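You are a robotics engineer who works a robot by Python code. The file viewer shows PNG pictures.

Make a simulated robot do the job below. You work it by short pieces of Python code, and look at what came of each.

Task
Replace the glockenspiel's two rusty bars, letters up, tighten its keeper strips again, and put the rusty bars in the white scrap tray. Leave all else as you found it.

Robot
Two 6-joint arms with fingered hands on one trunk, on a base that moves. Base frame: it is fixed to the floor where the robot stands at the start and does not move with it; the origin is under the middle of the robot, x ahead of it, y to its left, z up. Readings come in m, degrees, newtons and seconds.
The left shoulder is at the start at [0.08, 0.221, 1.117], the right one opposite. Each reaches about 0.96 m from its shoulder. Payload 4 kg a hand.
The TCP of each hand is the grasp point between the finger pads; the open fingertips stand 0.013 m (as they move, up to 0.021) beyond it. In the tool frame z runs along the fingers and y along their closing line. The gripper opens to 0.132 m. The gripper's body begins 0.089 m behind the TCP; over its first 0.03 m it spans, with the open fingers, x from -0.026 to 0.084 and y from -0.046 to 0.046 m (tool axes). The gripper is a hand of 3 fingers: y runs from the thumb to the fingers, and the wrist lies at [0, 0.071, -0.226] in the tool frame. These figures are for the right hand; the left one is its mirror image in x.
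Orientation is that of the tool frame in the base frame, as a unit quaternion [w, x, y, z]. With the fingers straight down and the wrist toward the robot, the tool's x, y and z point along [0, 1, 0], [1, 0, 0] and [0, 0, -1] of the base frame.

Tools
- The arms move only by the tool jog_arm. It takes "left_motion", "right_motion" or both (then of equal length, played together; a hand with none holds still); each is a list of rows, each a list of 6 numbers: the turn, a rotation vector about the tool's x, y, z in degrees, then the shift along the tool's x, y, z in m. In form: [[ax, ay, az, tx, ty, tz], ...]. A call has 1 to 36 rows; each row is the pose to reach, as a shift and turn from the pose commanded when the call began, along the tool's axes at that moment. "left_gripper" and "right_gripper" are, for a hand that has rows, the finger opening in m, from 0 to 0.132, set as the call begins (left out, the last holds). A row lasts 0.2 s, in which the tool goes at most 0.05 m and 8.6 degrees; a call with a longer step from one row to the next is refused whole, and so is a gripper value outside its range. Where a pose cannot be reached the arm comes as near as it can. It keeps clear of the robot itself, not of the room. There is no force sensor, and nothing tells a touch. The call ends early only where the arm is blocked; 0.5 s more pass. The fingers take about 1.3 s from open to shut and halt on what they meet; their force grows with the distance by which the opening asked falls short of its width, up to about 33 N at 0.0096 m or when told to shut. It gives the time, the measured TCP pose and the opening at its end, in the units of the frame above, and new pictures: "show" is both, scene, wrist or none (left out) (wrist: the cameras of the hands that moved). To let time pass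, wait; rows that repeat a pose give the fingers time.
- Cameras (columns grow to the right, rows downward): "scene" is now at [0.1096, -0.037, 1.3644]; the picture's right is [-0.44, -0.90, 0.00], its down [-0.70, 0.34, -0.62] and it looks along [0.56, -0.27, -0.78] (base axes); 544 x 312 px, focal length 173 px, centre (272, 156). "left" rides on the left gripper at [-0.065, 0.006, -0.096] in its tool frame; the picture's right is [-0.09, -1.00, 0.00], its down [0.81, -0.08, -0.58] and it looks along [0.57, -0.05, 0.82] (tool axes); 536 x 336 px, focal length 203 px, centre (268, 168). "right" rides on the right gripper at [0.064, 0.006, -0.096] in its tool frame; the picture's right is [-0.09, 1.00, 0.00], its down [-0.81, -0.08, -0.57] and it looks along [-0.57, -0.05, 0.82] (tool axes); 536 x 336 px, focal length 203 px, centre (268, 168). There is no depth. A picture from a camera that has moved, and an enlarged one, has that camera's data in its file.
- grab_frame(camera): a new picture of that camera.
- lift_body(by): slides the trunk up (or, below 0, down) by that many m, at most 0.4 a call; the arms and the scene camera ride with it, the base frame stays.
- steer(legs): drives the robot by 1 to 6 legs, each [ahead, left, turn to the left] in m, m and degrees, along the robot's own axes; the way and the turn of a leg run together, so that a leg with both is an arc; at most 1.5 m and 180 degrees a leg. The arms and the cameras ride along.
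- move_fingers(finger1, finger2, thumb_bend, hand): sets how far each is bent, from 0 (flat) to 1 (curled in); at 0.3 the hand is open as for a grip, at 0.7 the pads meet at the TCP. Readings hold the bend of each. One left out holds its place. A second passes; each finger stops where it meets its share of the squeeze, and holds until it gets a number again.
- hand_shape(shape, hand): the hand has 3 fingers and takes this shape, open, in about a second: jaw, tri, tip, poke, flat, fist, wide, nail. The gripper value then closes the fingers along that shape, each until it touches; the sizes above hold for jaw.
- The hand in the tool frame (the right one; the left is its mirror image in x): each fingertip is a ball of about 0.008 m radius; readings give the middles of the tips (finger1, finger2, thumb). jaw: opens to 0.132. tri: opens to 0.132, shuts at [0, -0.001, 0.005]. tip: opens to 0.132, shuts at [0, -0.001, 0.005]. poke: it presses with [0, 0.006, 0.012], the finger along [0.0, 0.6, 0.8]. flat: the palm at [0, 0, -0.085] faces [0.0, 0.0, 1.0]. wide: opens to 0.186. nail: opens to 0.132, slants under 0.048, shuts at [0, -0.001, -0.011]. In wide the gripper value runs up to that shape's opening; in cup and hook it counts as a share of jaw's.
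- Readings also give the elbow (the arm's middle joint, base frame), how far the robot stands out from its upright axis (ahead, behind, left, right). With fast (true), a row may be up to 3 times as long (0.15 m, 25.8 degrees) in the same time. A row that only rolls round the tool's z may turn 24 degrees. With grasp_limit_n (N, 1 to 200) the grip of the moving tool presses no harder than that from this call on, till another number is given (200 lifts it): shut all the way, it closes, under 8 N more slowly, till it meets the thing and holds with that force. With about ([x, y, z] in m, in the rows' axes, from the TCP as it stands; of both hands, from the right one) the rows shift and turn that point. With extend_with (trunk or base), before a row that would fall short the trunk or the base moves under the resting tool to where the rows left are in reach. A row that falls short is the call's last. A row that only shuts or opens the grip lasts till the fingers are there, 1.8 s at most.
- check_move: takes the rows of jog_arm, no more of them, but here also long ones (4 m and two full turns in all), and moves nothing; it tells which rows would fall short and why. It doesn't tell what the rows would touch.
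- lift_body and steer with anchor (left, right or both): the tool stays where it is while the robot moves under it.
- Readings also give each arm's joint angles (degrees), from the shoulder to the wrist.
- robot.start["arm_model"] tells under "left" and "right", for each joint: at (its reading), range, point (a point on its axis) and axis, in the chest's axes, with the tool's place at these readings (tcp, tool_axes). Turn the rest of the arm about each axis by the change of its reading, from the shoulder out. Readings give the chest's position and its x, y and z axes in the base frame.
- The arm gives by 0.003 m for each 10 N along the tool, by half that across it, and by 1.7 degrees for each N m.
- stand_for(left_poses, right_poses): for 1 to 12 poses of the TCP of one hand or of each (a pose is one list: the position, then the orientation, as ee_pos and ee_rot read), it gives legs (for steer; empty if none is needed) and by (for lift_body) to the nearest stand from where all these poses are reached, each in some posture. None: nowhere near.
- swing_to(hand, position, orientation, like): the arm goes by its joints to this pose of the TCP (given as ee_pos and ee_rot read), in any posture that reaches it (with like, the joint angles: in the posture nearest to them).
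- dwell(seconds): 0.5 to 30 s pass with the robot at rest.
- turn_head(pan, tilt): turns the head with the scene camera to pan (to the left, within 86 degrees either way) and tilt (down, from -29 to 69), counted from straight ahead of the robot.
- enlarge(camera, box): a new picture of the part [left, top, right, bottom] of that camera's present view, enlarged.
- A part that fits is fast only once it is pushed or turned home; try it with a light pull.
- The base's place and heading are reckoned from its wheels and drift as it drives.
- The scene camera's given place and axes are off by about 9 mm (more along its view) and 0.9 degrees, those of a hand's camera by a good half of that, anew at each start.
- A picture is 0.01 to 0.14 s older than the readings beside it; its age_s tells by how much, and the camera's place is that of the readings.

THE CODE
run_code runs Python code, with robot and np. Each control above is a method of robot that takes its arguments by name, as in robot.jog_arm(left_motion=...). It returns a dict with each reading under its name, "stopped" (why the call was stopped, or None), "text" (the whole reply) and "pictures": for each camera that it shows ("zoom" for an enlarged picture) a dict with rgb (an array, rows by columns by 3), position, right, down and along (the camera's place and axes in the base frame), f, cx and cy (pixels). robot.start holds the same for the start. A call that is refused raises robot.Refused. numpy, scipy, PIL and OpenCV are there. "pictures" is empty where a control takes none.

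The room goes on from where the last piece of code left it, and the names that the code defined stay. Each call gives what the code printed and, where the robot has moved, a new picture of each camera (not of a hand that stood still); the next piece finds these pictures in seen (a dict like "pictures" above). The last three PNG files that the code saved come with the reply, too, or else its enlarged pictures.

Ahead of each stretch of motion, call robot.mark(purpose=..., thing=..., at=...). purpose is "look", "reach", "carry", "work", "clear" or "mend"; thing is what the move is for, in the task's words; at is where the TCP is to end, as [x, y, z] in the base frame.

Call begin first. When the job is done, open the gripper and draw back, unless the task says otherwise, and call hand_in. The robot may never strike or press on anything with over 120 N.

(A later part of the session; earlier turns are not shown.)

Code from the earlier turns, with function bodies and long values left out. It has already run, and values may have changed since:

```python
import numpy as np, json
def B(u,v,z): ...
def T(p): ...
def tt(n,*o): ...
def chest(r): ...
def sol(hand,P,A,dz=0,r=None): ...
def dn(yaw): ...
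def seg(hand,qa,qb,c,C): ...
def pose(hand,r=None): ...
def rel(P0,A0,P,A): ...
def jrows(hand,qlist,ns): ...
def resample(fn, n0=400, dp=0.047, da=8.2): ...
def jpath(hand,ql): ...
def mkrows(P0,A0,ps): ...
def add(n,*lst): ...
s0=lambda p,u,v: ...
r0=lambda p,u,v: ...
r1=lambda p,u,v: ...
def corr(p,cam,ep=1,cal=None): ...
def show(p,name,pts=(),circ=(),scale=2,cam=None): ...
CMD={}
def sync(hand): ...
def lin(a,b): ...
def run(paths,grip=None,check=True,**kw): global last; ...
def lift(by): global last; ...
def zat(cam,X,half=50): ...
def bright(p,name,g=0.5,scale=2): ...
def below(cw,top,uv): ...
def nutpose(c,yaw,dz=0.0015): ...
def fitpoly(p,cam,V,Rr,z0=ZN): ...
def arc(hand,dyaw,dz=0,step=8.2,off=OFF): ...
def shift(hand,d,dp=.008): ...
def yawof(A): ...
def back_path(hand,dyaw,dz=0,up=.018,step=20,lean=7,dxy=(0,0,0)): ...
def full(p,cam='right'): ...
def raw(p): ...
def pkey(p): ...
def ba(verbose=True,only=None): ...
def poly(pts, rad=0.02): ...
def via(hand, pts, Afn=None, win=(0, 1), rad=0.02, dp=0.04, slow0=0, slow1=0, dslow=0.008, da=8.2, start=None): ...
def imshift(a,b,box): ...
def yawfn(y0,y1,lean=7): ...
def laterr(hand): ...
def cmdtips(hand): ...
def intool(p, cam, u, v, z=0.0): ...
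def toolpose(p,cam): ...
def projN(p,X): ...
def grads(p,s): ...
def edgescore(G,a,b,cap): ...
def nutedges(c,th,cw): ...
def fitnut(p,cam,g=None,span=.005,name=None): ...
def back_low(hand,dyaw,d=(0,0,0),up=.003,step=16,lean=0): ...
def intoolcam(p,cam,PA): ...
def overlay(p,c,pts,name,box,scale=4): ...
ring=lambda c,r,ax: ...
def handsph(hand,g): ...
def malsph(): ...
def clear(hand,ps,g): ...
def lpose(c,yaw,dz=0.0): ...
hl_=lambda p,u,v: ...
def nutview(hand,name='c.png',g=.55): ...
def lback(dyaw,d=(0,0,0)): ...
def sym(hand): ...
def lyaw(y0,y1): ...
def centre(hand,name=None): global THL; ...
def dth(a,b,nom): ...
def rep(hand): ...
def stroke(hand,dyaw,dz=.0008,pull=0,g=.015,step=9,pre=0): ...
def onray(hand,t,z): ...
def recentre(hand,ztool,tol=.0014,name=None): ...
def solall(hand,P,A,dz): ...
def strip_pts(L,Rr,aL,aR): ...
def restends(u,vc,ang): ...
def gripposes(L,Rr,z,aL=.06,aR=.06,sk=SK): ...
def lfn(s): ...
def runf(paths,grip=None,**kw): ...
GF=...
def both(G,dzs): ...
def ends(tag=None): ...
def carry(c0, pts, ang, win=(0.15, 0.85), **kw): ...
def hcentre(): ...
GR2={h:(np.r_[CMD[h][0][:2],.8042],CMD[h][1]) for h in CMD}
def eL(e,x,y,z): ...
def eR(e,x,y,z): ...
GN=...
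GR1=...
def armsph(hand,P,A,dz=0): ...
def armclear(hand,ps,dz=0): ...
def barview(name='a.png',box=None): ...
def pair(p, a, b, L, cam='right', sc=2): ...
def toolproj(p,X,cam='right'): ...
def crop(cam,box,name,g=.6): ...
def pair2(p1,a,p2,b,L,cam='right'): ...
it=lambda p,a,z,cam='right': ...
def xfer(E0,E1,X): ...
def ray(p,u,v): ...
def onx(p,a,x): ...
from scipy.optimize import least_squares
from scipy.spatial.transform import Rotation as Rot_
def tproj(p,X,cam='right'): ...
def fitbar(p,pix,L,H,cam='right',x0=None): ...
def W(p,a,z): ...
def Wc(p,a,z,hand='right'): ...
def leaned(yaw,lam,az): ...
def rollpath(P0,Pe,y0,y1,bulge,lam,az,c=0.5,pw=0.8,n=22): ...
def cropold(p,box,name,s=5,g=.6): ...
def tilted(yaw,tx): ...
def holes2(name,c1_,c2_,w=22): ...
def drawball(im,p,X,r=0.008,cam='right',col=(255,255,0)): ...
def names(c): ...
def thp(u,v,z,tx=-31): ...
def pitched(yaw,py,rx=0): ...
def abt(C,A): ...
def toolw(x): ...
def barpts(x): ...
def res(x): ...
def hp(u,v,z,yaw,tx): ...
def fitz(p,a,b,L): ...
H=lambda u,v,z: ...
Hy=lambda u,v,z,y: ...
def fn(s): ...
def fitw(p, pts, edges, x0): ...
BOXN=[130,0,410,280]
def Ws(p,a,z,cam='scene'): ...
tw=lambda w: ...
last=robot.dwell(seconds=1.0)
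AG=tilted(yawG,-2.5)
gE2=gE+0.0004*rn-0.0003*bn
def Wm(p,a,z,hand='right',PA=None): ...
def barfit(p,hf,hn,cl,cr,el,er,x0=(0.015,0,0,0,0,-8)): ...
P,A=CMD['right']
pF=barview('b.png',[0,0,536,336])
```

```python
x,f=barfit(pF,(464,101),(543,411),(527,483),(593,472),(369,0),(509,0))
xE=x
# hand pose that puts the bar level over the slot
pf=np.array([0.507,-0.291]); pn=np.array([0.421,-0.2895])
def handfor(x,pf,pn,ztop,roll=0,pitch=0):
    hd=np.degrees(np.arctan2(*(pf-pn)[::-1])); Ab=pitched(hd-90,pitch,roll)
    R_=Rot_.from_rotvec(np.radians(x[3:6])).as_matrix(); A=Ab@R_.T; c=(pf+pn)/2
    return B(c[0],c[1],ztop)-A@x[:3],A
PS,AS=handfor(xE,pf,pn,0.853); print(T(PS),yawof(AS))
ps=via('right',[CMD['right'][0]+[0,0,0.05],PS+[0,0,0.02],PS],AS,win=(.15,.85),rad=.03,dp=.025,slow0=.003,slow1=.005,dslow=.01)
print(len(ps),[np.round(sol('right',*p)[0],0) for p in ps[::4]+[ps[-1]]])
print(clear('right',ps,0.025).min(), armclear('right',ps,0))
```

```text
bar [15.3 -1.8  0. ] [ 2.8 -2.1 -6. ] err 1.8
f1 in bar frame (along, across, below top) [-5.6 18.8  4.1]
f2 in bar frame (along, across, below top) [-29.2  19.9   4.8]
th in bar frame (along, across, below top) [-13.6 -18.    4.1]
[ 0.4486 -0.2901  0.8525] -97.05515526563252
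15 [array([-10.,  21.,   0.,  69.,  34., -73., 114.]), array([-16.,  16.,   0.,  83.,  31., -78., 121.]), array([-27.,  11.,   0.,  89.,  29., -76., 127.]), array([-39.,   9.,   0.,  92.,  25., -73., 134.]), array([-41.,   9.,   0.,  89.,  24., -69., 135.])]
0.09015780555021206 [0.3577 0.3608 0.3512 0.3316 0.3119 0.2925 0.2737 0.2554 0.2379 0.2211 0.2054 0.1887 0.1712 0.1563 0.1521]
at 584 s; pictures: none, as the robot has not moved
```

```python
r=run({'right':ps})
print(last['right_fingertips'])
pF=barview('a.png',BOXN)
pLf=crop('left',[0,90,170,230],'b.png')
pS=crop('scene',[225,150,275,195],'c.png')
```

```text
r [ 0.4493 -0.289   0.8526] yaw -97 err [0.8 1.1 0.1] g 0.0226 
[[0.0116, 0.0173, 0.0049], [-0.0124, 0.019, 0.0054], [-0.0002, -0.0184, 0.0028]]
at 588 s; pictures: scene, right, a.png, b.png, c.png
```

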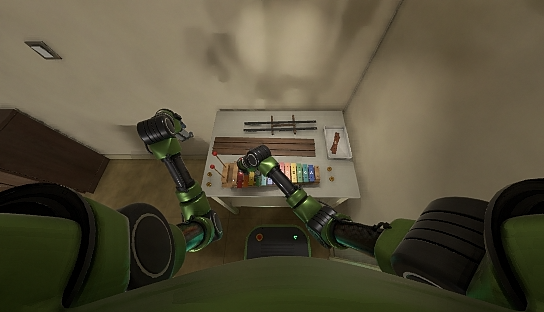

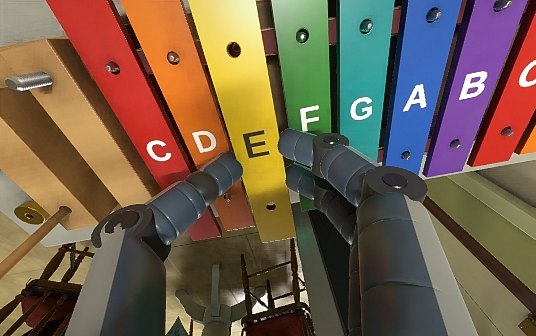

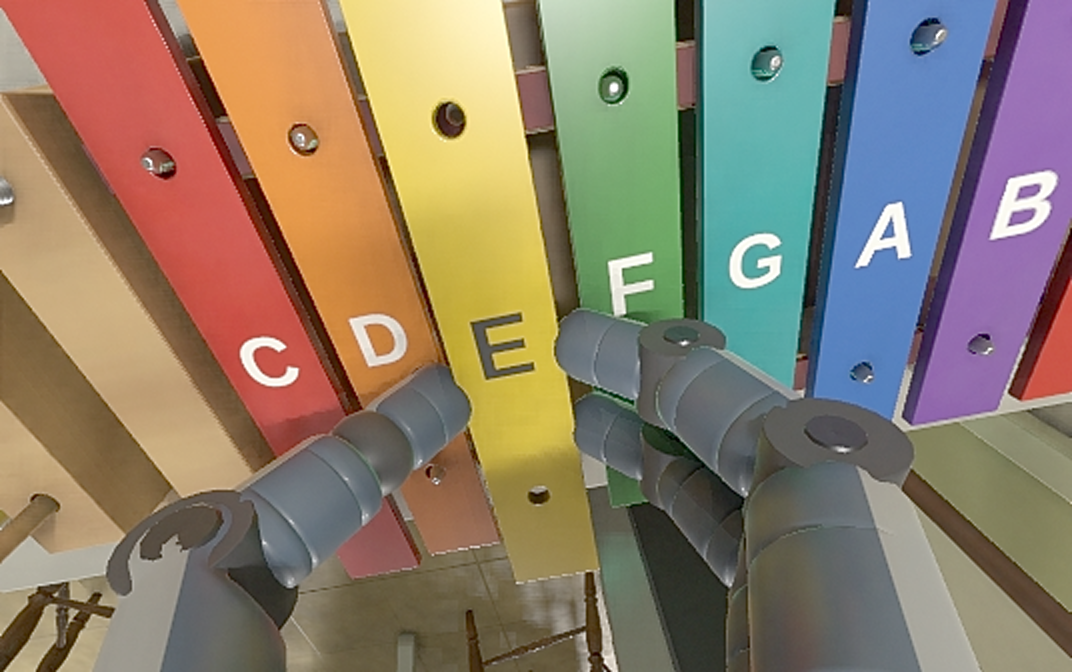

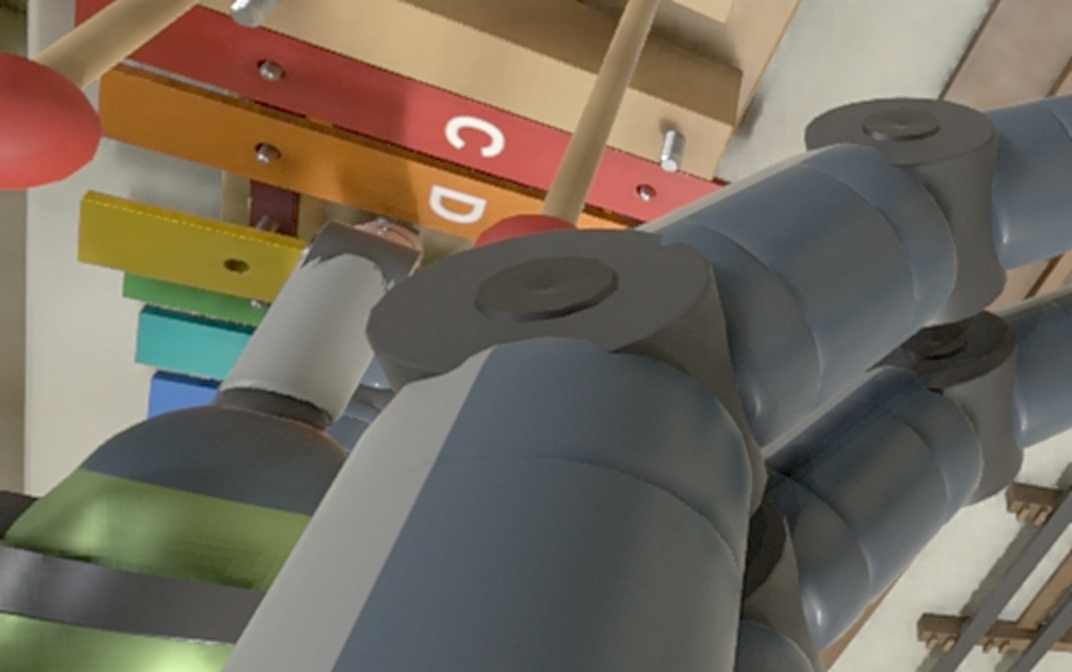

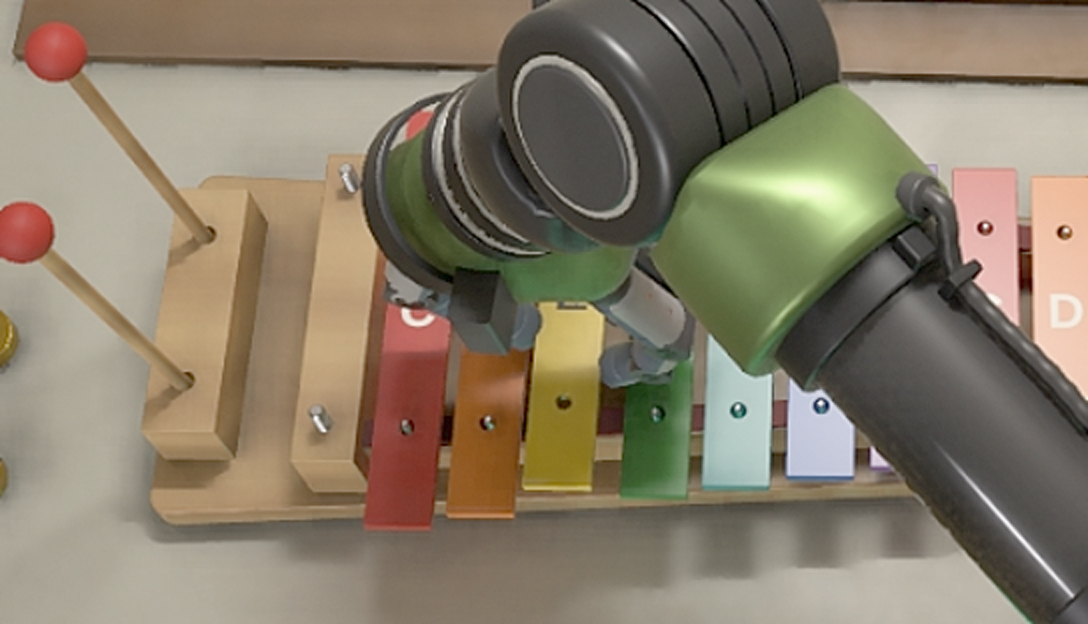

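```python
pA=barview('a.png',[150,0,330,110])
pB=barview('b.png',[200,170,320,250])
pLf=crop('left',[0,110,70,160],'c.png')
```

```text
at 588 s; pictures: a.png, b.png, c.png
```

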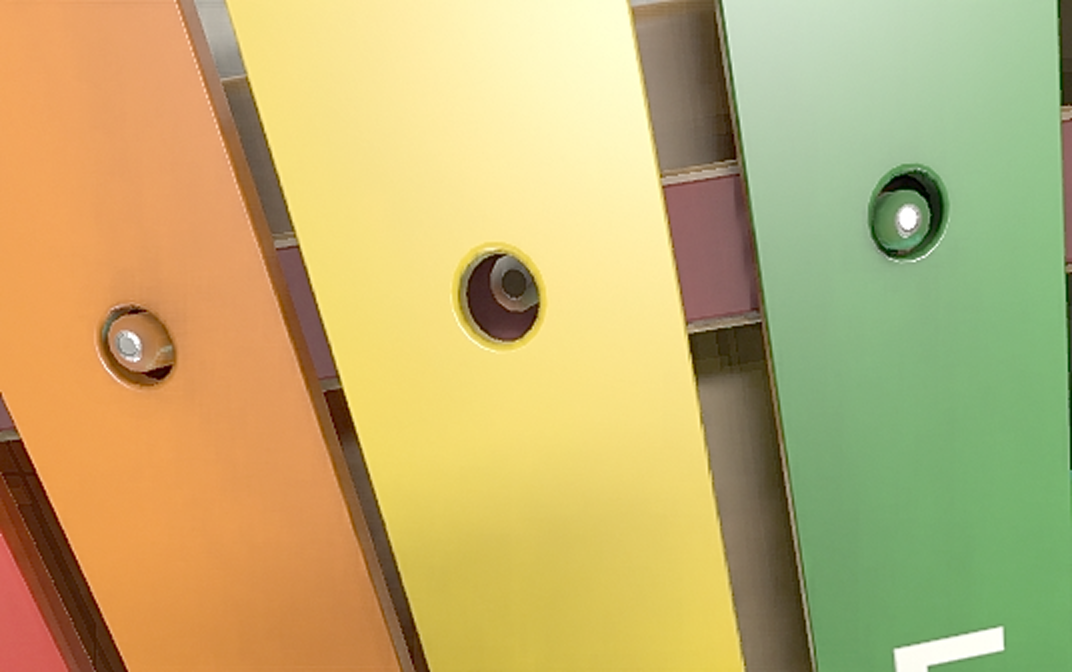

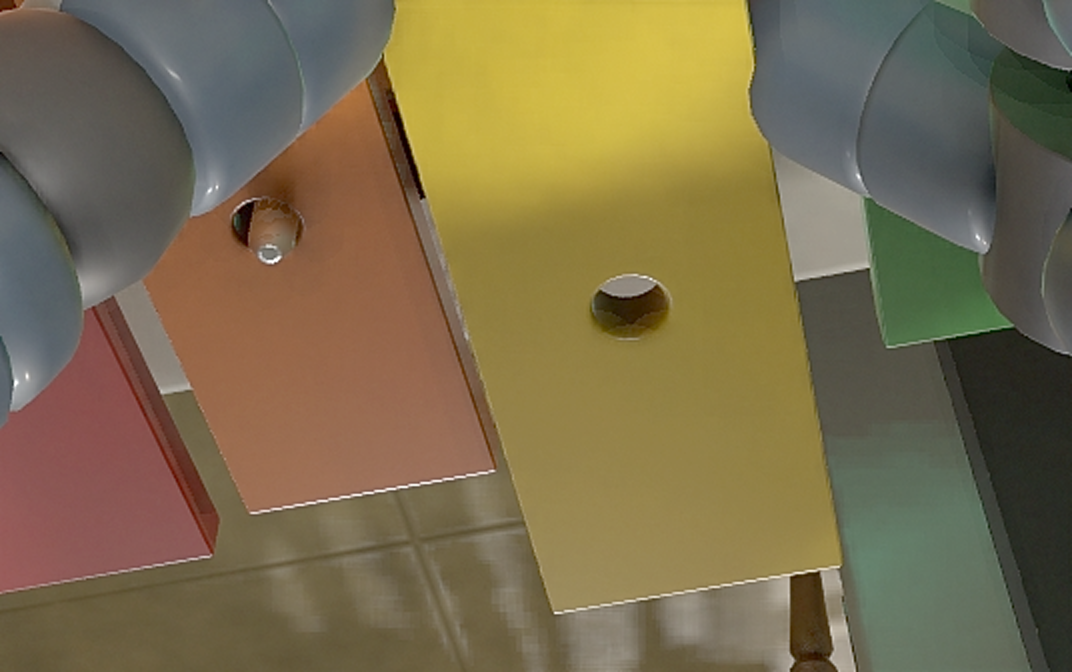

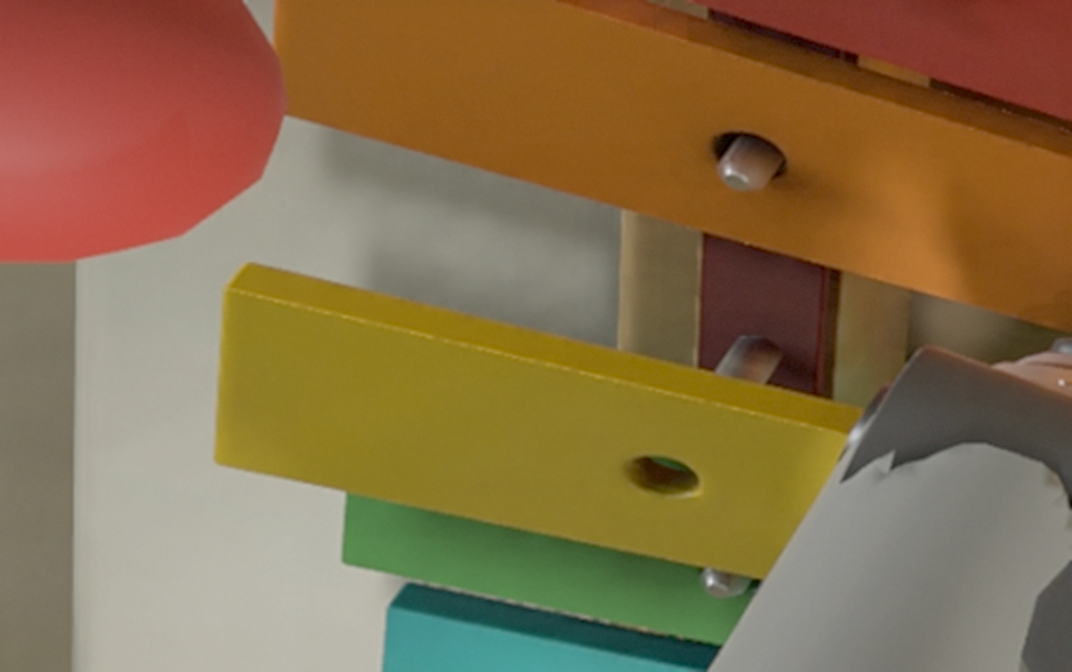

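```python
def fitm(obs,edges,x0):
    # obs: (pic,(a,b),pix); edges: (pic,b,pix)
    def fb(x):
        R_=Rot_.from_rotvec(np.radians(x[3:6])).as_matrix(); return lambda a,b,c=0: x[:3]+R_@np.array([a,b,c])
    def res(x):
        f=fb(x); r=[]
        for p,m,a in obs: r+=list(tproj(p,f(*m))-np.array(a))
        for i,(p,b,a) in enumerate(edges): r+=list(tproj(p,f(x[6+i],b))-np.array(a))
        return np.array(r)
    s=least_squares(res,np.r_[x0,[0.03]*len(edges)],x_scale=[.001]*3+[1]*3+[.001]*len(edges))
    return s.x[:6],np.round(s.fun,1),fb(s.x)
for w in (0.01225,0.01235):
  for Hh in (0.0433,0.0436):
    x,e,f=fitm([(pA,(Hh,0),(499,297)),(pB,(-Hh,0),(631,307)),(pB,(-0.0745,-w),(555,613)),(pB,(-0.0745,w),(841,567))],
           [(pA,-w,(226,0)),(pA,-w,(431,672)),(pA,w,(631,0)),(pA,w,(745,672))],xE)
    P,A=CMD['right']
    print(w,Hh,np.round(x[:3]*1000,1),np.round(x[3:],1),np.abs(e).max(),T(P+A@f(Hh,0)),T(P+A@f(-Hh,0)))
for zz in (0.8355,0.8365,0.8375):
    Df,Ef,Ff,Dn=Wc(pA,(128,345),zz),Wc(pA,(514,283),zz),Wc(pA,(907,217),zz),Wc(pB,(269,254),zz)
    print(zz,Df,Ef,Ff,Dn,'pitch',np.linalg.norm(Df-Ff)/2,'D len',np.linalg.norm(Df-Dn), Wc(pF,(862,376),zz),Wc(pF,(984,347),zz))
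print('D corners',Wc(pB,(251,514),.8335),Wc(pB,(495,470),.8335),'F',Wc(pB,(888,347),.8335))
print('left: Dn',Wc(pLf,(737,181),.8365,'left'),'Fn',Wc(pLf,(720,583),.8365,'left'),'E base',Wc(pLf,(757,352),.8285,'left'))
for zz in (0.850,0.853,0.856): print(zz,Wc(pLf,(663,476),zz,'left'))
```

```text
0.01225 0.0433 [15.3 -1.6  0.6] [ 2.8 -3.7 -5.6] 3.4 [ 0.5073 -0.2916  0.8512] [ 0.4207 -0.2893  0.8537]
0.01225 0.0436 [15.1 -1.6  1. ] [ 2.9 -3.8 -5.6] 5.9 [ 0.5073 -0.2915  0.8507] [ 0.4202 -0.2893  0.8533]
0.01235 0.0433 [15.3 -1.6  1. ] [ 2.7 -4.  -5.6] 2.4 [ 0.5072 -0.2915  0.8506] [ 0.4207 -0.2893  0.8535]
0.01235 0.0436 [15.  -1.7  1.4] [ 2.8 -4.1 -5.6] 4.8 [ 0.5073 -0.2914  0.8501] [ 0.4202 -0.2893  0.8532]
0.8355 [ 0.5102 -0.2597  0.8355] [ 0.5078 -0.2913  0.8355] [ 0.5055 -0.3228  0.8355] [ 0.4181 -0.2581  0.8355] pitch 0.03161104183663784 D len 0.09205436417941962 [ 0.4252 -0.3816  0.8355] [ 0.4267 -0.4131  0.8355]
0.8365 [ 0.5102 -0.2601  0.8365] [ 0.5078 -0.2914  0.8365] [ 0.5056 -0.3226  0.8365] [ 0.4189 -0.2585  0.8365] pitch 0.031331143839944085 D len 0.09123927455808113 [ 0.426  -0.3809  0.8365] [ 0.4274 -0.4121  0.8365]
0.8375 [ 0.5101 -0.2605  0.8375] [ 0.5078 -0.2915  0.8375] [ 0.5056 -0.3224  0.8375] [ 0.4197 -0.2589  0.8375] pitch 0.031051245843250367 D len 0.09042418493674288 [ 0.4267 -0.3802  0.8375] [ 0.4282 -0.4111  0.8375]
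D corners [ 0.3854 -0.2454  0.8335] [ 0.3853 -0.2698  0.8335] F [ 0.3917 -0.3089  0.8335]
left: Dn [ 0.4194 -0.2585  0.8365] Fn [ 0.4215 -0.3191  0.8365] E base [ 0.4205 -0.2892  0.8285]
0.85 [ 0.4194 -0.2905  0.85  ]
0.853 [ 0.4202 -0.2875  0.853 ]
0.856 [ 0.4209 -0.2846  0.856 ]
at 588 s; pictures: none, as the robot has not moved
```

```python
P,A=CMD['right']
zs=[(P+A@np.array(t_))[2] for t_ in last['right_fingertips']]; print(zs)
dz=0.8418-min(zs); print(dz)
d=B(0.0004,0,0)-B(0,0,0)
r=run({'right':[(P+d+[0,0,dz*0.6],A),(P+d+[0,0,dz],A)]})
print(last['right_fingertips'])
pA=barview('a.png',[150,0,330,110])
pB=barview('b.png',[200,170,320,250])
pLf=crop('left',[0,110,70,160],'c.png')
```

```text
[np.float64(0.848905997616388), np.float64(0.847568383590275), np.float64(0.8488518032837163)]
-0.005768383590274984
r [ 0.4507 -0.2892  0.8453] yaw -97 err [ 1.8  1.  -1.5] g 0.0226 
[[0.0116, 0.0173, 0.0049], [-0.0124, 0.019, 0.0054], [-0.0002, -0.0184, 0.0028]]
at 589 s; pictures: scene, right, a.png, b.png, c.png
```

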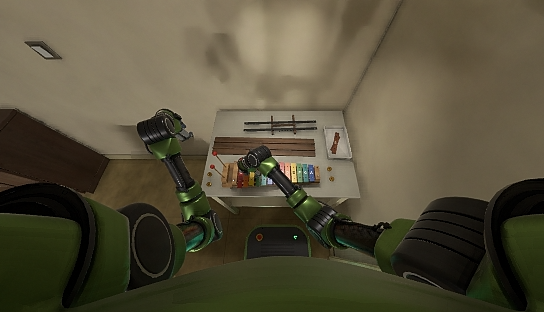

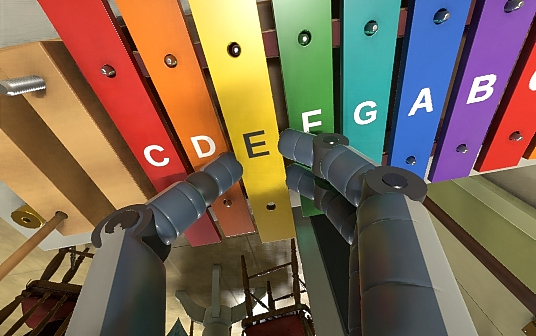

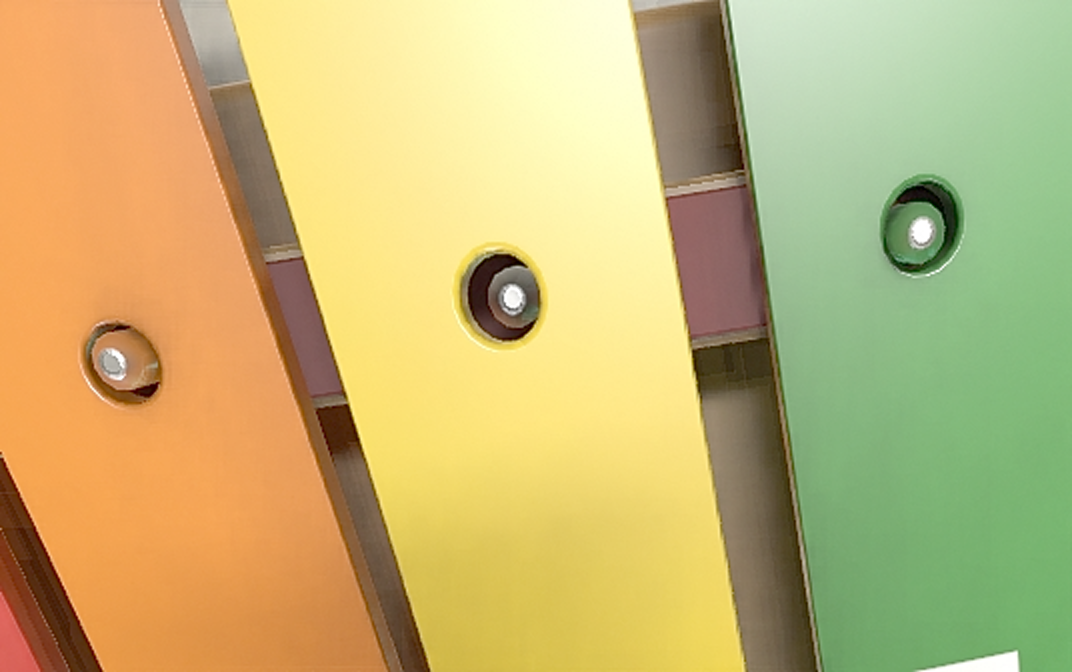

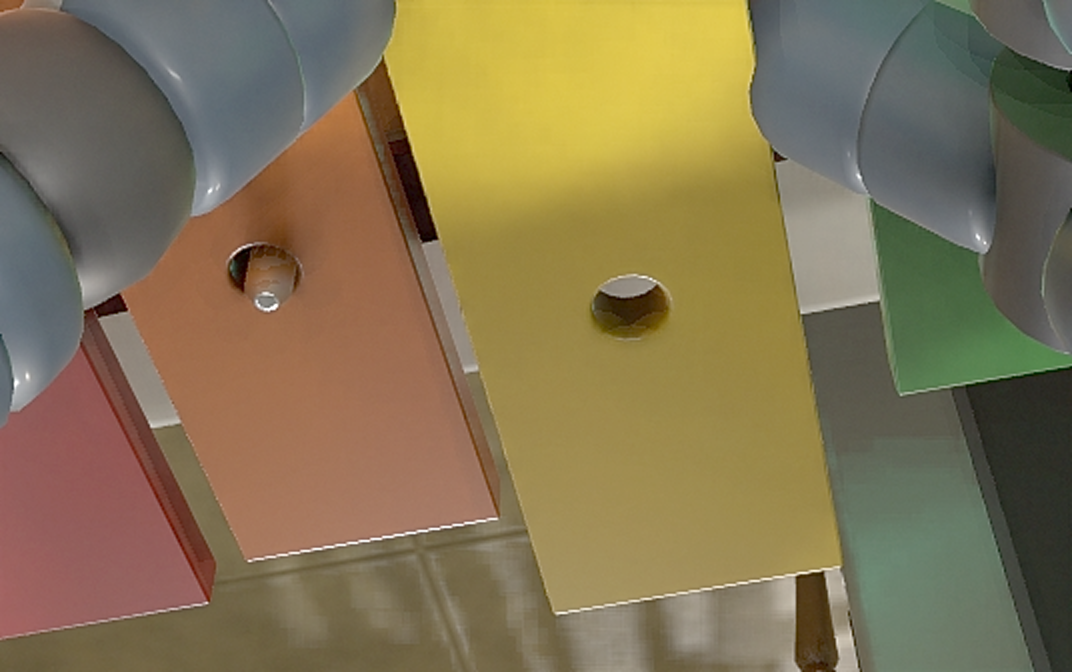

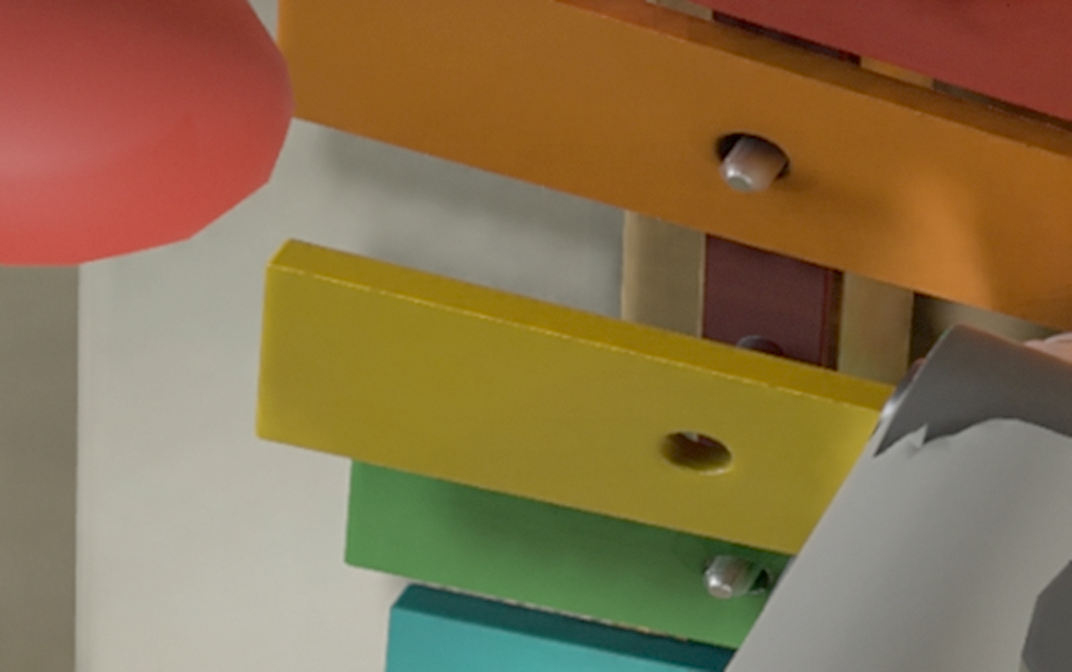

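```python
P,A=CMD['right']
x,e,f=fitm([(pA,(0.0433,0),(500,297)),(pB,(-0.0433,0),(631,307)),(pB,(-0.0745,-0.01235),(555,613)),(pB,(-0.0745,0.01235),(841,567))],
           [(pA,-0.01235,(228,0)),(pA,-0.01235,(431,672)),(pA,0.01235,(632,0)),(pA,0.01235,(745,672))],xE)
print(x,e); print('holes',T(P+A@f(0.0433,0)),T(P+A@f(-0.0433,0)))
for zz in (0.8365,0.8375):
    Df,Ef,Ff,Dn=Wc(pA,(114,364),zz),Wc(pA,(512,297),zz),Wc(pA,(922,231),zz),Wc(pB,(266,301),zz)
    print(zz,Df,Ef,Ff,Dn,'pitch',np.linalg.norm(Df-Ff)/2,'D len',np.linalg.norm(Df-Dn),'En',Dn+np.array([0.00175,-0.0306,0]))
for zz in (0.8335,0.8345): print(np.linalg.norm(Wc(pB,(248,561),zz)-Wc(pB,(498,518),zz)))
print('left: Dn',Wc(pLf,(740,183),.8365,'left'),'Fn',Wc(pLf,(722,584),.8365,'left'))
for zz in (0.845,0.846,0.847,0.848): print(zz,Wc(pLf,(697,452),zz,'left'))
```

```text
[ 0.0153 -0.0016  0.001   2.7372 -4.0278 -5.5633] [ 0.6 -0.4 -0.3  2.2 -2.4 -0.5  2.1 -1.3  0.3 -0.1  1.  -0.3 -1.7  0.3  0.7 -0.1]
holes [ 0.5076 -0.2915  0.8448] [ 0.4211 -0.2893  0.8477]
0.8365 [ 0.5095 -0.2606  0.8365] [ 0.5073 -0.2915  0.8365] [ 0.505  -0.3225  0.8365] [ 0.4192 -0.2589  0.8365] pitch 0.031022254805894597 D len 0.09032489636426724 En [ 0.4209 -0.2895  0.8365]
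0.8375 [ 0.5095 -0.261   0.8375] [ 0.5074 -0.2916  0.8375] [ 0.505  -0.3223  0.8375] [ 0.42   -0.2593  0.8375] pitch 0.03073005885197165 D len 0.08947413392223057 En [ 0.4218 -0.2899  0.8375]
0.024193857368999806
0.023972239697579504
left: Dn [ 0.4196 -0.2586  0.8365] Fn [ 0.4217 -0.3192  0.8365]
0.845 [ 0.4206 -0.2907  0.845 ]
0.846 [ 0.4208 -0.2897  0.846 ]
0.847 [ 0.4211 -0.2887  0.847 ]
0.848 [ 0.4213 -0.2877  0.848 ]
at 589 s; pictures: none, as the robot has not moved
```

```python
P,A=CMD['right']
d=B(-0.0002,-0.0001,-0.0013)-B(0,0,0)
r=run({'right':[(P+d,A)]*2},grasp_limit_n=5)
print(last['right_fingertips'])
r=run({'right':[CMD['right']]*2},grasp_limit_n=1)
print(last['right_fingertips'])
pA=barview('a.png',[150,0,330,110])
pB=barview('b.png',[200,170,320,250])
pLf=crop('left',[0,110,70,160],'c.png')
```

```text
r [ 0.4506 -0.2894  0.8453] yaw -97 err [ 1.8  0.8 -0.2] g 0.0222 
[[0.012, 0.018, 0.0048], [-0.0115, 0.0196, 0.007], [-0.0002, -0.0184, 0.0028]]
r [ 0.4507 -0.2894  0.8457] yaw -97 err [1.9 0.9 0.2] g 0.0217 
[[0.0123, 0.0209, 0.0053], [-0.0119, 0.0211, 0.0069], [0.0005, -0.0191, 0.0031]]
at 591 s; pictures: scene, a.png, b.png, c.png
```

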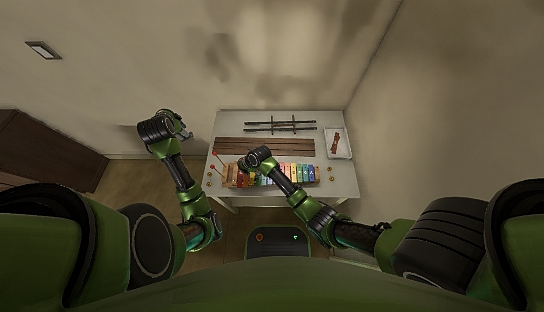

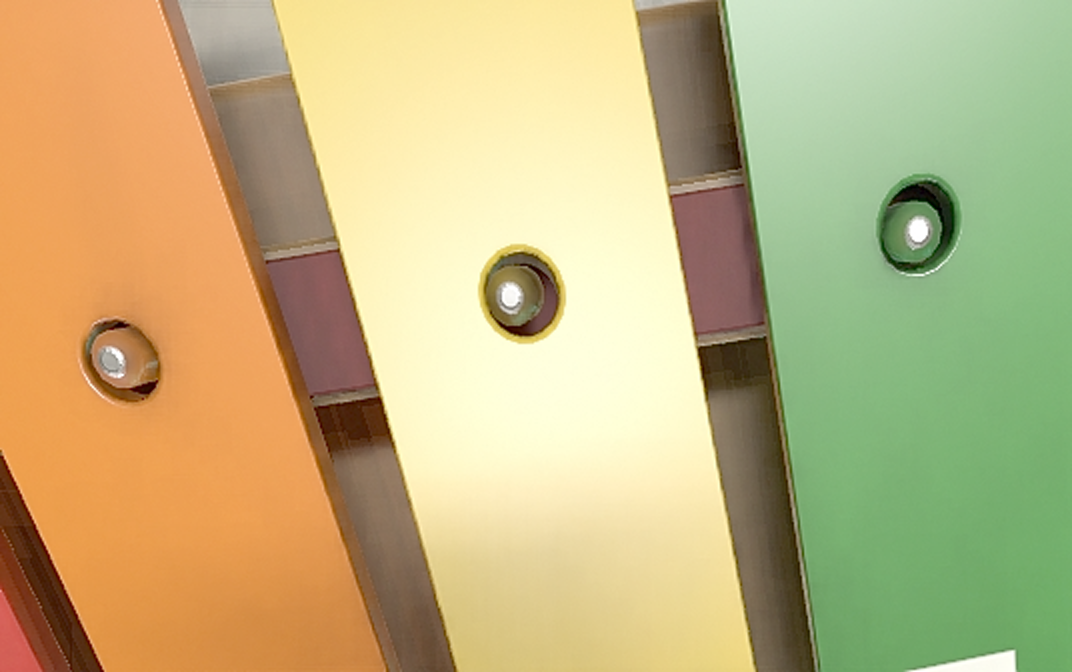

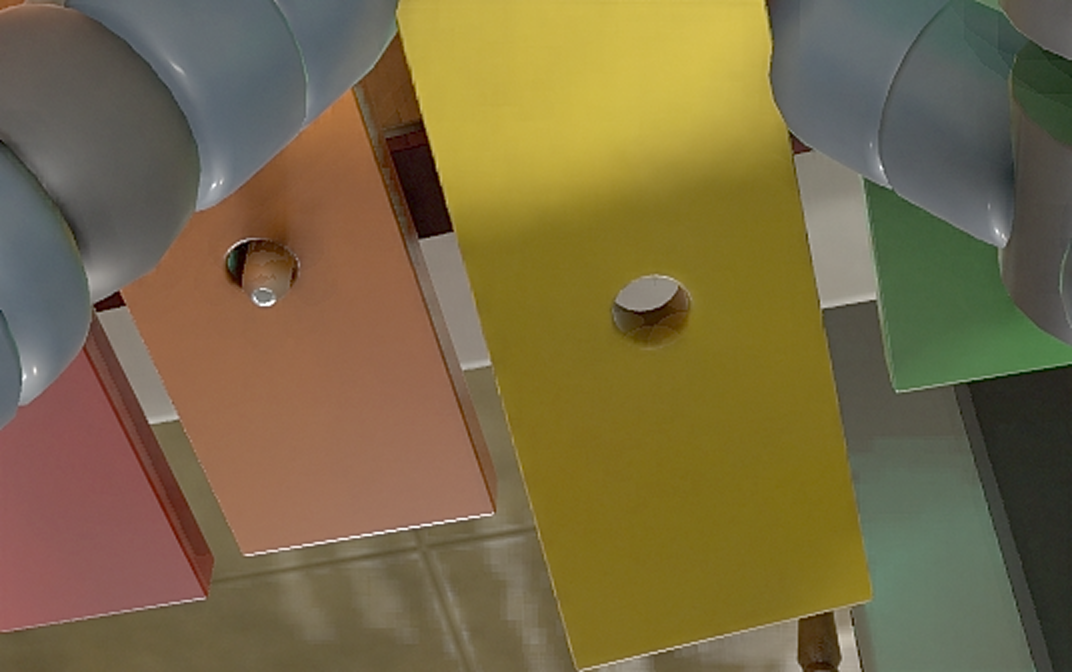

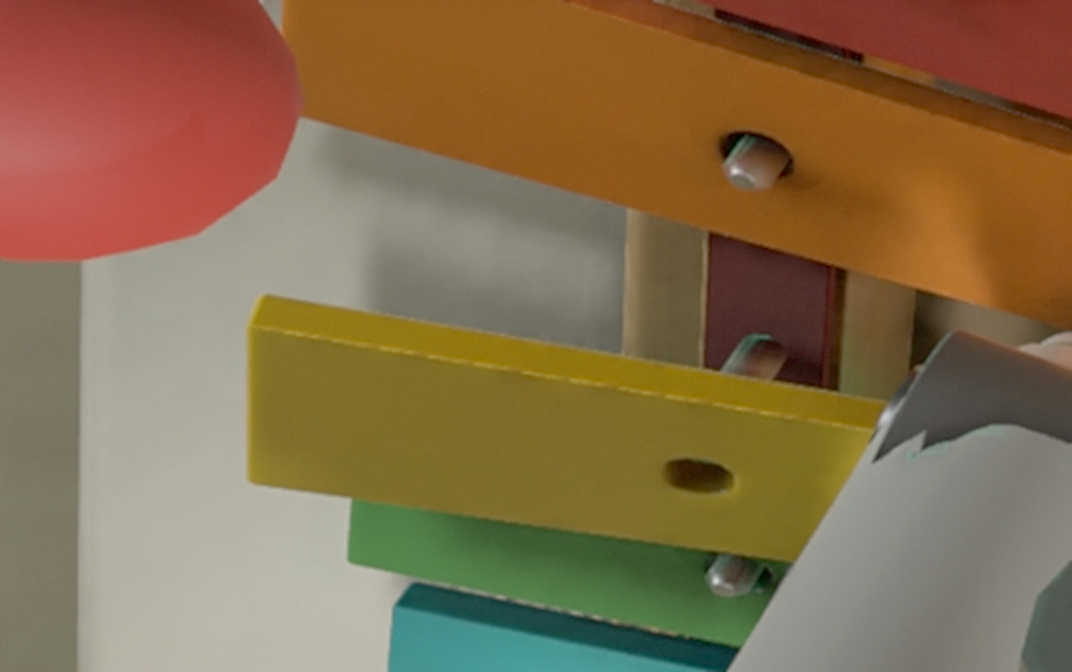

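```python
P,A=CMD['right']
x,e,f=fitm([(pA,(0.0433,0),(522,294)),(pB,(-0.0433,0),(651,311)),(pB,(-0.0745,-0.01235),(577,670)),(pB,(-0.0745,0.01235),(871,599))],
           [(pA,-0.01235,(272,0)),(pA,-0.01235,(457,672)),(pA,0.01235,(634,0)),(pA,0.01235,(751,672))],xE)
print(x,e); print('holes',T(P+A@f(0.0433,0)),T(P+A@f(-0.0433,0)),'bottom near',T(P+A@f(-0.0433,0,0.005)))
R_=Rot_.from_rotvec(np.radians(x[3:6])).as_matrix()
for nm,t_ in zip(('f1','f2','th'),last['right_fingertips']): print(nm,np.round(R_.T@(np.array(t_)-x[:3])*1000,1))
print('bar axes in T',T(A@R_[:,0]),T(A@R_[:,1]))
for zz in (0.8345,0.8355):
    Df,Ef,Ff,Dn=Wc(pA,(113,361),zz),Wc(pA,(510,296),zz),Wc(pA,(917,231),zz),Wc(pB,(264,296),zz)
    print(zz,Df,Ef,Ff,Dn,'pitch',np.linalg.norm(Df-Ff)/2,'D len',np.linalg.norm(Df-Dn),'En',Dn+np.array([0.00175,-0.0306,0]))
print('left: Dn',Wc(pLf,(742,181),.8365,'left'),'Fn',Wc(pLf,(723,582),.8365,'left'))
for zz in (0.847,0.848,0.849,0.85): print(zz,Wc(pLf,(699,476),zz,'left'))
```

```text
[  0.0155  -0.0008   0.0051   7.9321 -11.7426  -5.7834] [-0.3  0.2 -0.5  1.4 -2.6 -0.   1.7 -1.3  0.5 -0.1  0.7 -0.2 -2.2  0.4  3.3 -0.6]
holes [ 0.5072 -0.2923  0.8339] [ 0.4217 -0.291   0.848 ] bottom near [ 0.4209 -0.2905  0.8431]
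f1 [-5.6 21.1 -1.8]
f2 [-28.9  19.5   4.8]
th [-12.9 -19.6   3.6]
bar axes in T [ 0.9865 -0.0151 -0.1633] [-0.0312 -0.9948 -0.0967]
0.8345 [ 0.5095 -0.2605  0.8345] [ 0.5072 -0.2914  0.8345] [ 0.5048 -0.3224  0.8345] [ 0.419  -0.2588  0.8345] pitch 0.031037189213119234 D len 0.09056815728723916 En [ 0.4207 -0.2894  0.8345]
0.8355 [ 0.5095 -0.2609  0.8355] [ 0.5072 -0.2915  0.8355] [ 0.5049 -0.3222  0.8355] [ 0.4198 -0.2592  0.8355] pitch 0.030746767065906993 D len 0.08972069012364368 En [ 0.4215 -0.2898  0.8355]
left: Dn [ 0.4198 -0.2583  0.8365] Fn [ 0.4218 -0.3188  0.8365]
0.847 [ 0.4215 -0.2923  0.847 ]
0.848 [ 0.4217 -0.2913  0.848 ]
0.849 [ 0.4219 -0.2903  0.849 ]
0.85 [ 0.4222 -0.2893  0.85  ]
at 591 s; pictures: none, as the robot has not moved
```

```python
P,A=CMD['right']
d=B(0,0.0006,0)-B(0,0,0)
r=run({'right':[(P+d,A)]})
r=run({'right':[CMD['right']]*2},{'right':0.027})
print(last['right_fingertips'])
pA=barview('a.png',BOXN)
pB=barview('b.png',[200,170,320,250])
pLf=crop('left',[0,110,70,160],'c.png')
```

```text
r [ 0.4506 -0.2897  0.8453] yaw -97 err [ 1.9 -0.  -0.2] g 0.0233 
r [ 0.4507 -0.2895  0.8449] yaw -97 err [ 1.9  0.2 -0.6] g 0.0262 
[[0.0118, 0.0209, 0.0049], [-0.0117, 0.022, 0.0058], [-0.0002, -0.0197, 0.0028]]
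at 592 s; pictures: scene, right, a.png, b.png, c.png
```

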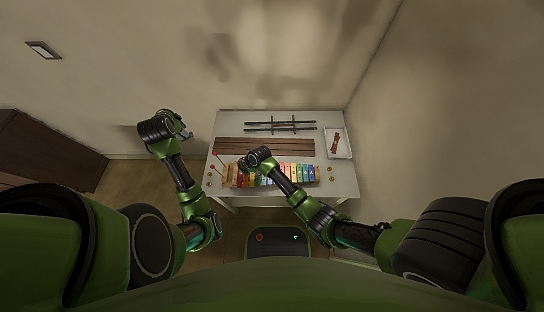

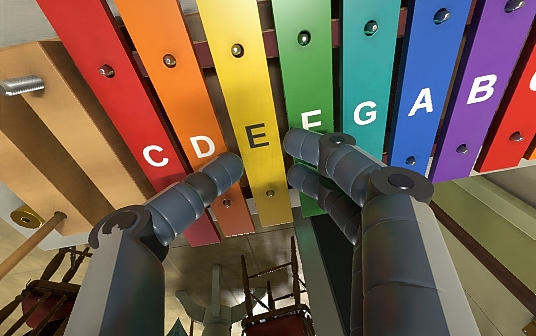

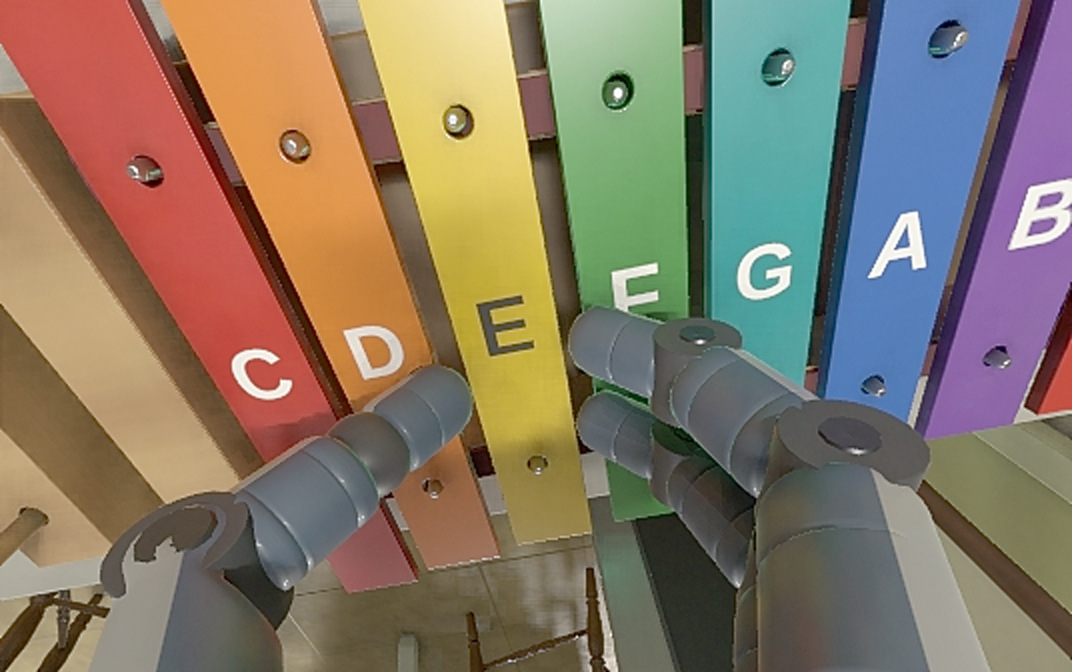

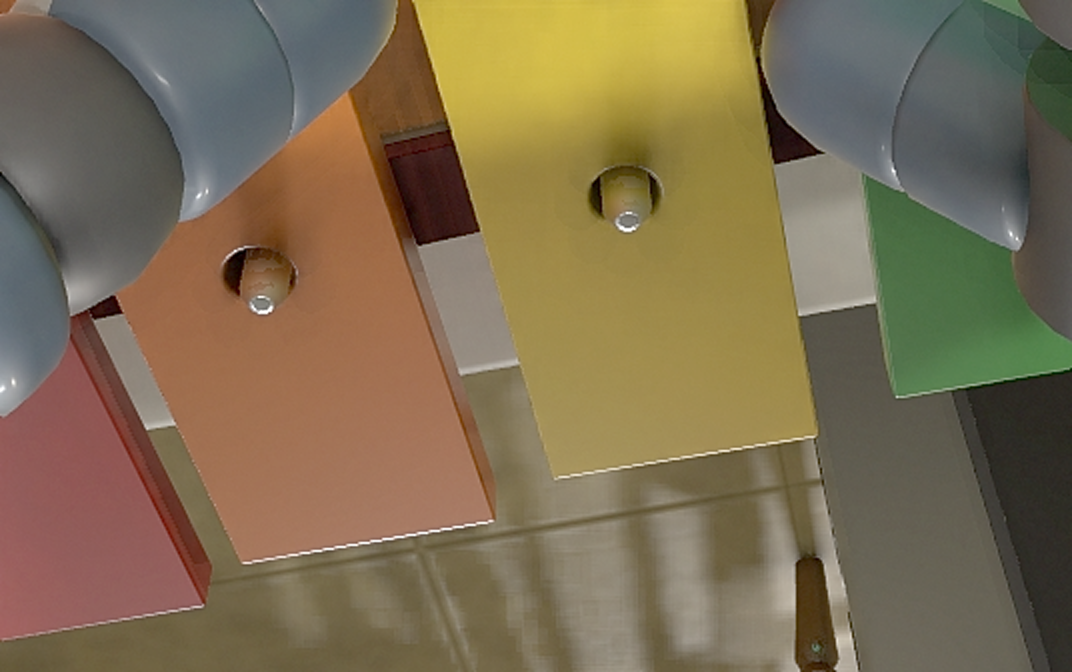

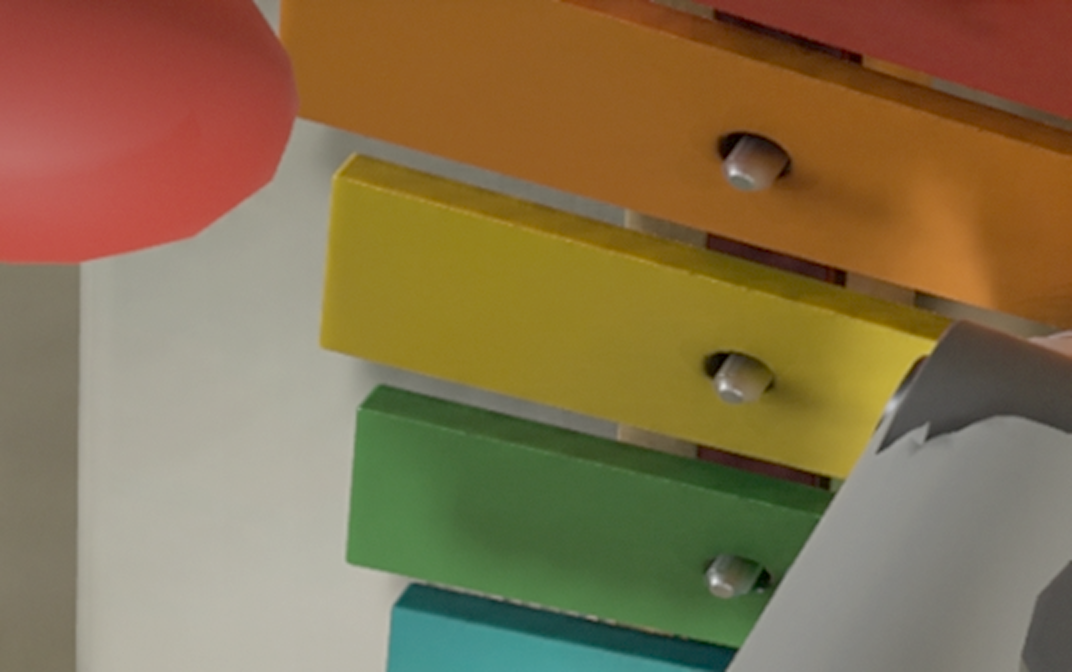

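```python
for nm,G in (('GF',GF),('GN',GN),('GR1',GR1),('GR2',GR2)):
    print(nm,{h:(T(G[h][0]).round(4).tolist(),round(yawof(G[h][1]),1)) for h in G})
```

```text
GF {'left': ([0.5113, -0.2609, 0.8465], np.float64(-176.1)), 'right': ([0.4873, -0.5718, 0.8465], np.float64(166.9))}
GN {'left': ([0.419, -0.2585, 0.8455], np.float64(-169.4)), 'right': ([0.4299, -0.5692, 0.846], np.float64(173.6))}
GR1 {'left': ([0.7616, -0.2895, 0.8037], np.float64(-171.0)), 'right': ([0.7638, -0.6005, 0.8037], np.float64(172.0))}
GR2 {'left': ([0.8146, -0.2891, 0.8042], np.float64(-171.5)), 'right': ([0.8154, -0.6009, 0.8042], np.float64(171.5))}
at 592 s; pictures: none, as the robot has not moved
```

```python
def bump(y,c,w): 
    t=np.clip(abs(y-c)/w,0,1); return np.cos(t*np.pi/2)**2
def rollpath(pts,lam,az,c=40,w=120,y0=None,y1=172,rad=.04):
    P0,A0=pts[0]; fn,L=poly([P0]+pts[1:],rad); ya=yawof(A0) if y0 is None else y0
    E0=dn(ya).T@A0; rv=Rot_.from_matrix(E0).as_rotvec()
    def g(s):
        y=ya+(y1-ya)*s
        return fn(s),leaned(y,lam*bump(y,c,w),az)@Rot_.from_rotvec(rv*max(0,1-3*s)).as_matrix()
    return g
P0,A0=CMD['right']; Pa=P0+[0,0,0.04]
best=[]
for mid in ((0.52,-0.42,0.885),(0.56,-0.45,0.885),(0.58,-0.50,0.885),(0.62,-0.5,0.885)):
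  for lam in (28,35):
    for az in (0,20):
        g=rollpath([(Pa,A0),B(*mid),B(mid[0]+.03,mid[1]-.05,0.89),B(0.62,-0.60,0.96)],lam,az)
        q=[sol('right',*g(s)) for s in np.linspace(0,1,21)]
        if all(q): print(mid,lam,az,'q6 min',min(a[0][5] for a in q).round(0),'q4',min(a[0][3] for a in q).round(0),'q7',[round(a[0][6]) for a in q[::4]])
        else: print(mid,lam,az,'fail',[i for i,a in enumerate(q) if not a])
for nm,G in (('GR1',GR1),('GR2',GR2),('GN',GN),('GF',GF)):
    for dz in (0,-0.06,-0.12):
        print(nm,dz,{h:[np.round(q,0).tolist() for q in sol(h,*G[h],dz)][:1] for h in G})
```

```text
(0.52, -0.42, 0.885) 28 0 fail [6, 7, 8, 9, 10, 11]
(0.52, -0.42, 0.885) 28 20 fail [6, 7, 8, 9, 10]
(0.52, -0.42, 0.885) 35 0 fail [7, 8]
(0.52, -0.42, 0.885) 35 20 q6 min -114.0 q4 89.0 q7 [137, 79, 17, -38, -103, -167]
(0.56, -0.45, 0.885) 28 0 fail [6, 7, 8, 9, 10]
(0.56, -0.45, 0.885) 28 20 fail [7, 8, 9]
(0.56, -0.45, 0.885) 35 0 q6 min -115.0 q4 87.0 q7 [137, 79, 23, -33, -101, -167]
(0.56, -0.45, 0.885) 35 20 q6 min -113.0 q4 88.0 q7 [137, 78, 17, -38, -101, -167]
(0.58, -0.5, 0.885) 28 0 fail [6, 7, 8, 9, 10]
(0.58, -0.5, 0.885) 28 20 fail [6, 7, 8, 9]
(0.58, -0.5, 0.885) 35 0 fail [7]
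(0.58, -0.5, 0.885) 35 20 q6 min -114.0 q4 88.0 q7 [137, 78, 16, -39, -101, -167]
(0.62, -0.5, 0.885) 28 0 fail [6, 7, 8, 9, 10]
(0.62, -0.5, 0.885) 28 20 fail [7, 8, 9]
(0.62, -0.5, 0.885) 35 0 q6 min -114.0 q4 80.0 q7 [137, 79, 21, -34, -99, -167]
(0.62, -0.5, 0.885) 35 20 q6 min -113.0 q4 82.0 q7 [137, 77, 15, -39, -100, -167]
GR1 0 {'left': [], 'right': []}
GR1 -0.06 {'left': [[-10.0, 39.0, 0.0, 44.0, -17.0, -46.0, -153.0]], 'right': [[-5.0, 38.0, 0.0, 46.0, -11.0, -45.0, -162.0]]}
GR1 -0.12 {'left': [[-10.0, 37.0, 0.0, 57.0, -14.0, -57.0, -157.0]], 'right': [[-5.0, 36.0, 0.0, 59.0, -10.0, -56.0, -165.0]]}
GR2 0 {'left': [], 'right': []}
GR2 -0.06 {'left': [], 'right': []}
GR2 -0.12 {'left': [[-9.0, 52.0, 0.0, 30.0, -16.0, -44.0, -155.0]], 'right': [[-4.0, 50.0, 0.0, 33.0, -12.0, -45.0, -162.0]]}
GN 0 {'left': [[-17.0, -19.0, 0.0, 115.0, -20.0, -61.0, -149.0]], 'right': [[-17.0, -17.0, 0.0, 114.0, -17.0, -60.0, -154.0]]}
GN -0.06 {'left': [[-17.0, -18.0, 0.0, 125.0, -18.0, -71.0, -152.0]], 'right': [[-17.0, -16.0, 0.0, 123.0, -15.0, -70.0, -157.0]]}
GN -0.12 {'left': [[-17.0, -15.0, 0.0, 133.0, -17.0, -82.0, -156.0]], 'right': [[-17.0, -13.0, 0.0, 131.0, -15.0, -81.0, -160.0]]}
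GF 0 {'left': [[-11.0, -5.0, 0.0, 104.0, -11.0, -60.0, -162.0]], 'right': [[-15.0, -8.0, 0.0, 106.0, -19.0, -63.0, -149.0]]}
GF -0.06 {'left': [[-11.0, -4.0, 0.0, 113.0, -11.0, -70.0, -164.0]], 'right': [[-15.0, -7.0, 0.0, 115.0, -18.0, -73.0, -153.0]]}
GF -0.12 {'left': [[-11.0, -1.0, 0.0, 120.0, -10.0, -80.0, -166.0]], 'right': [[-15.0, -4.0, 0.0, 123.0, -17.0, -83.0, -156.0]]}
at 592 s; pictures: none, as the robot has not moved
```

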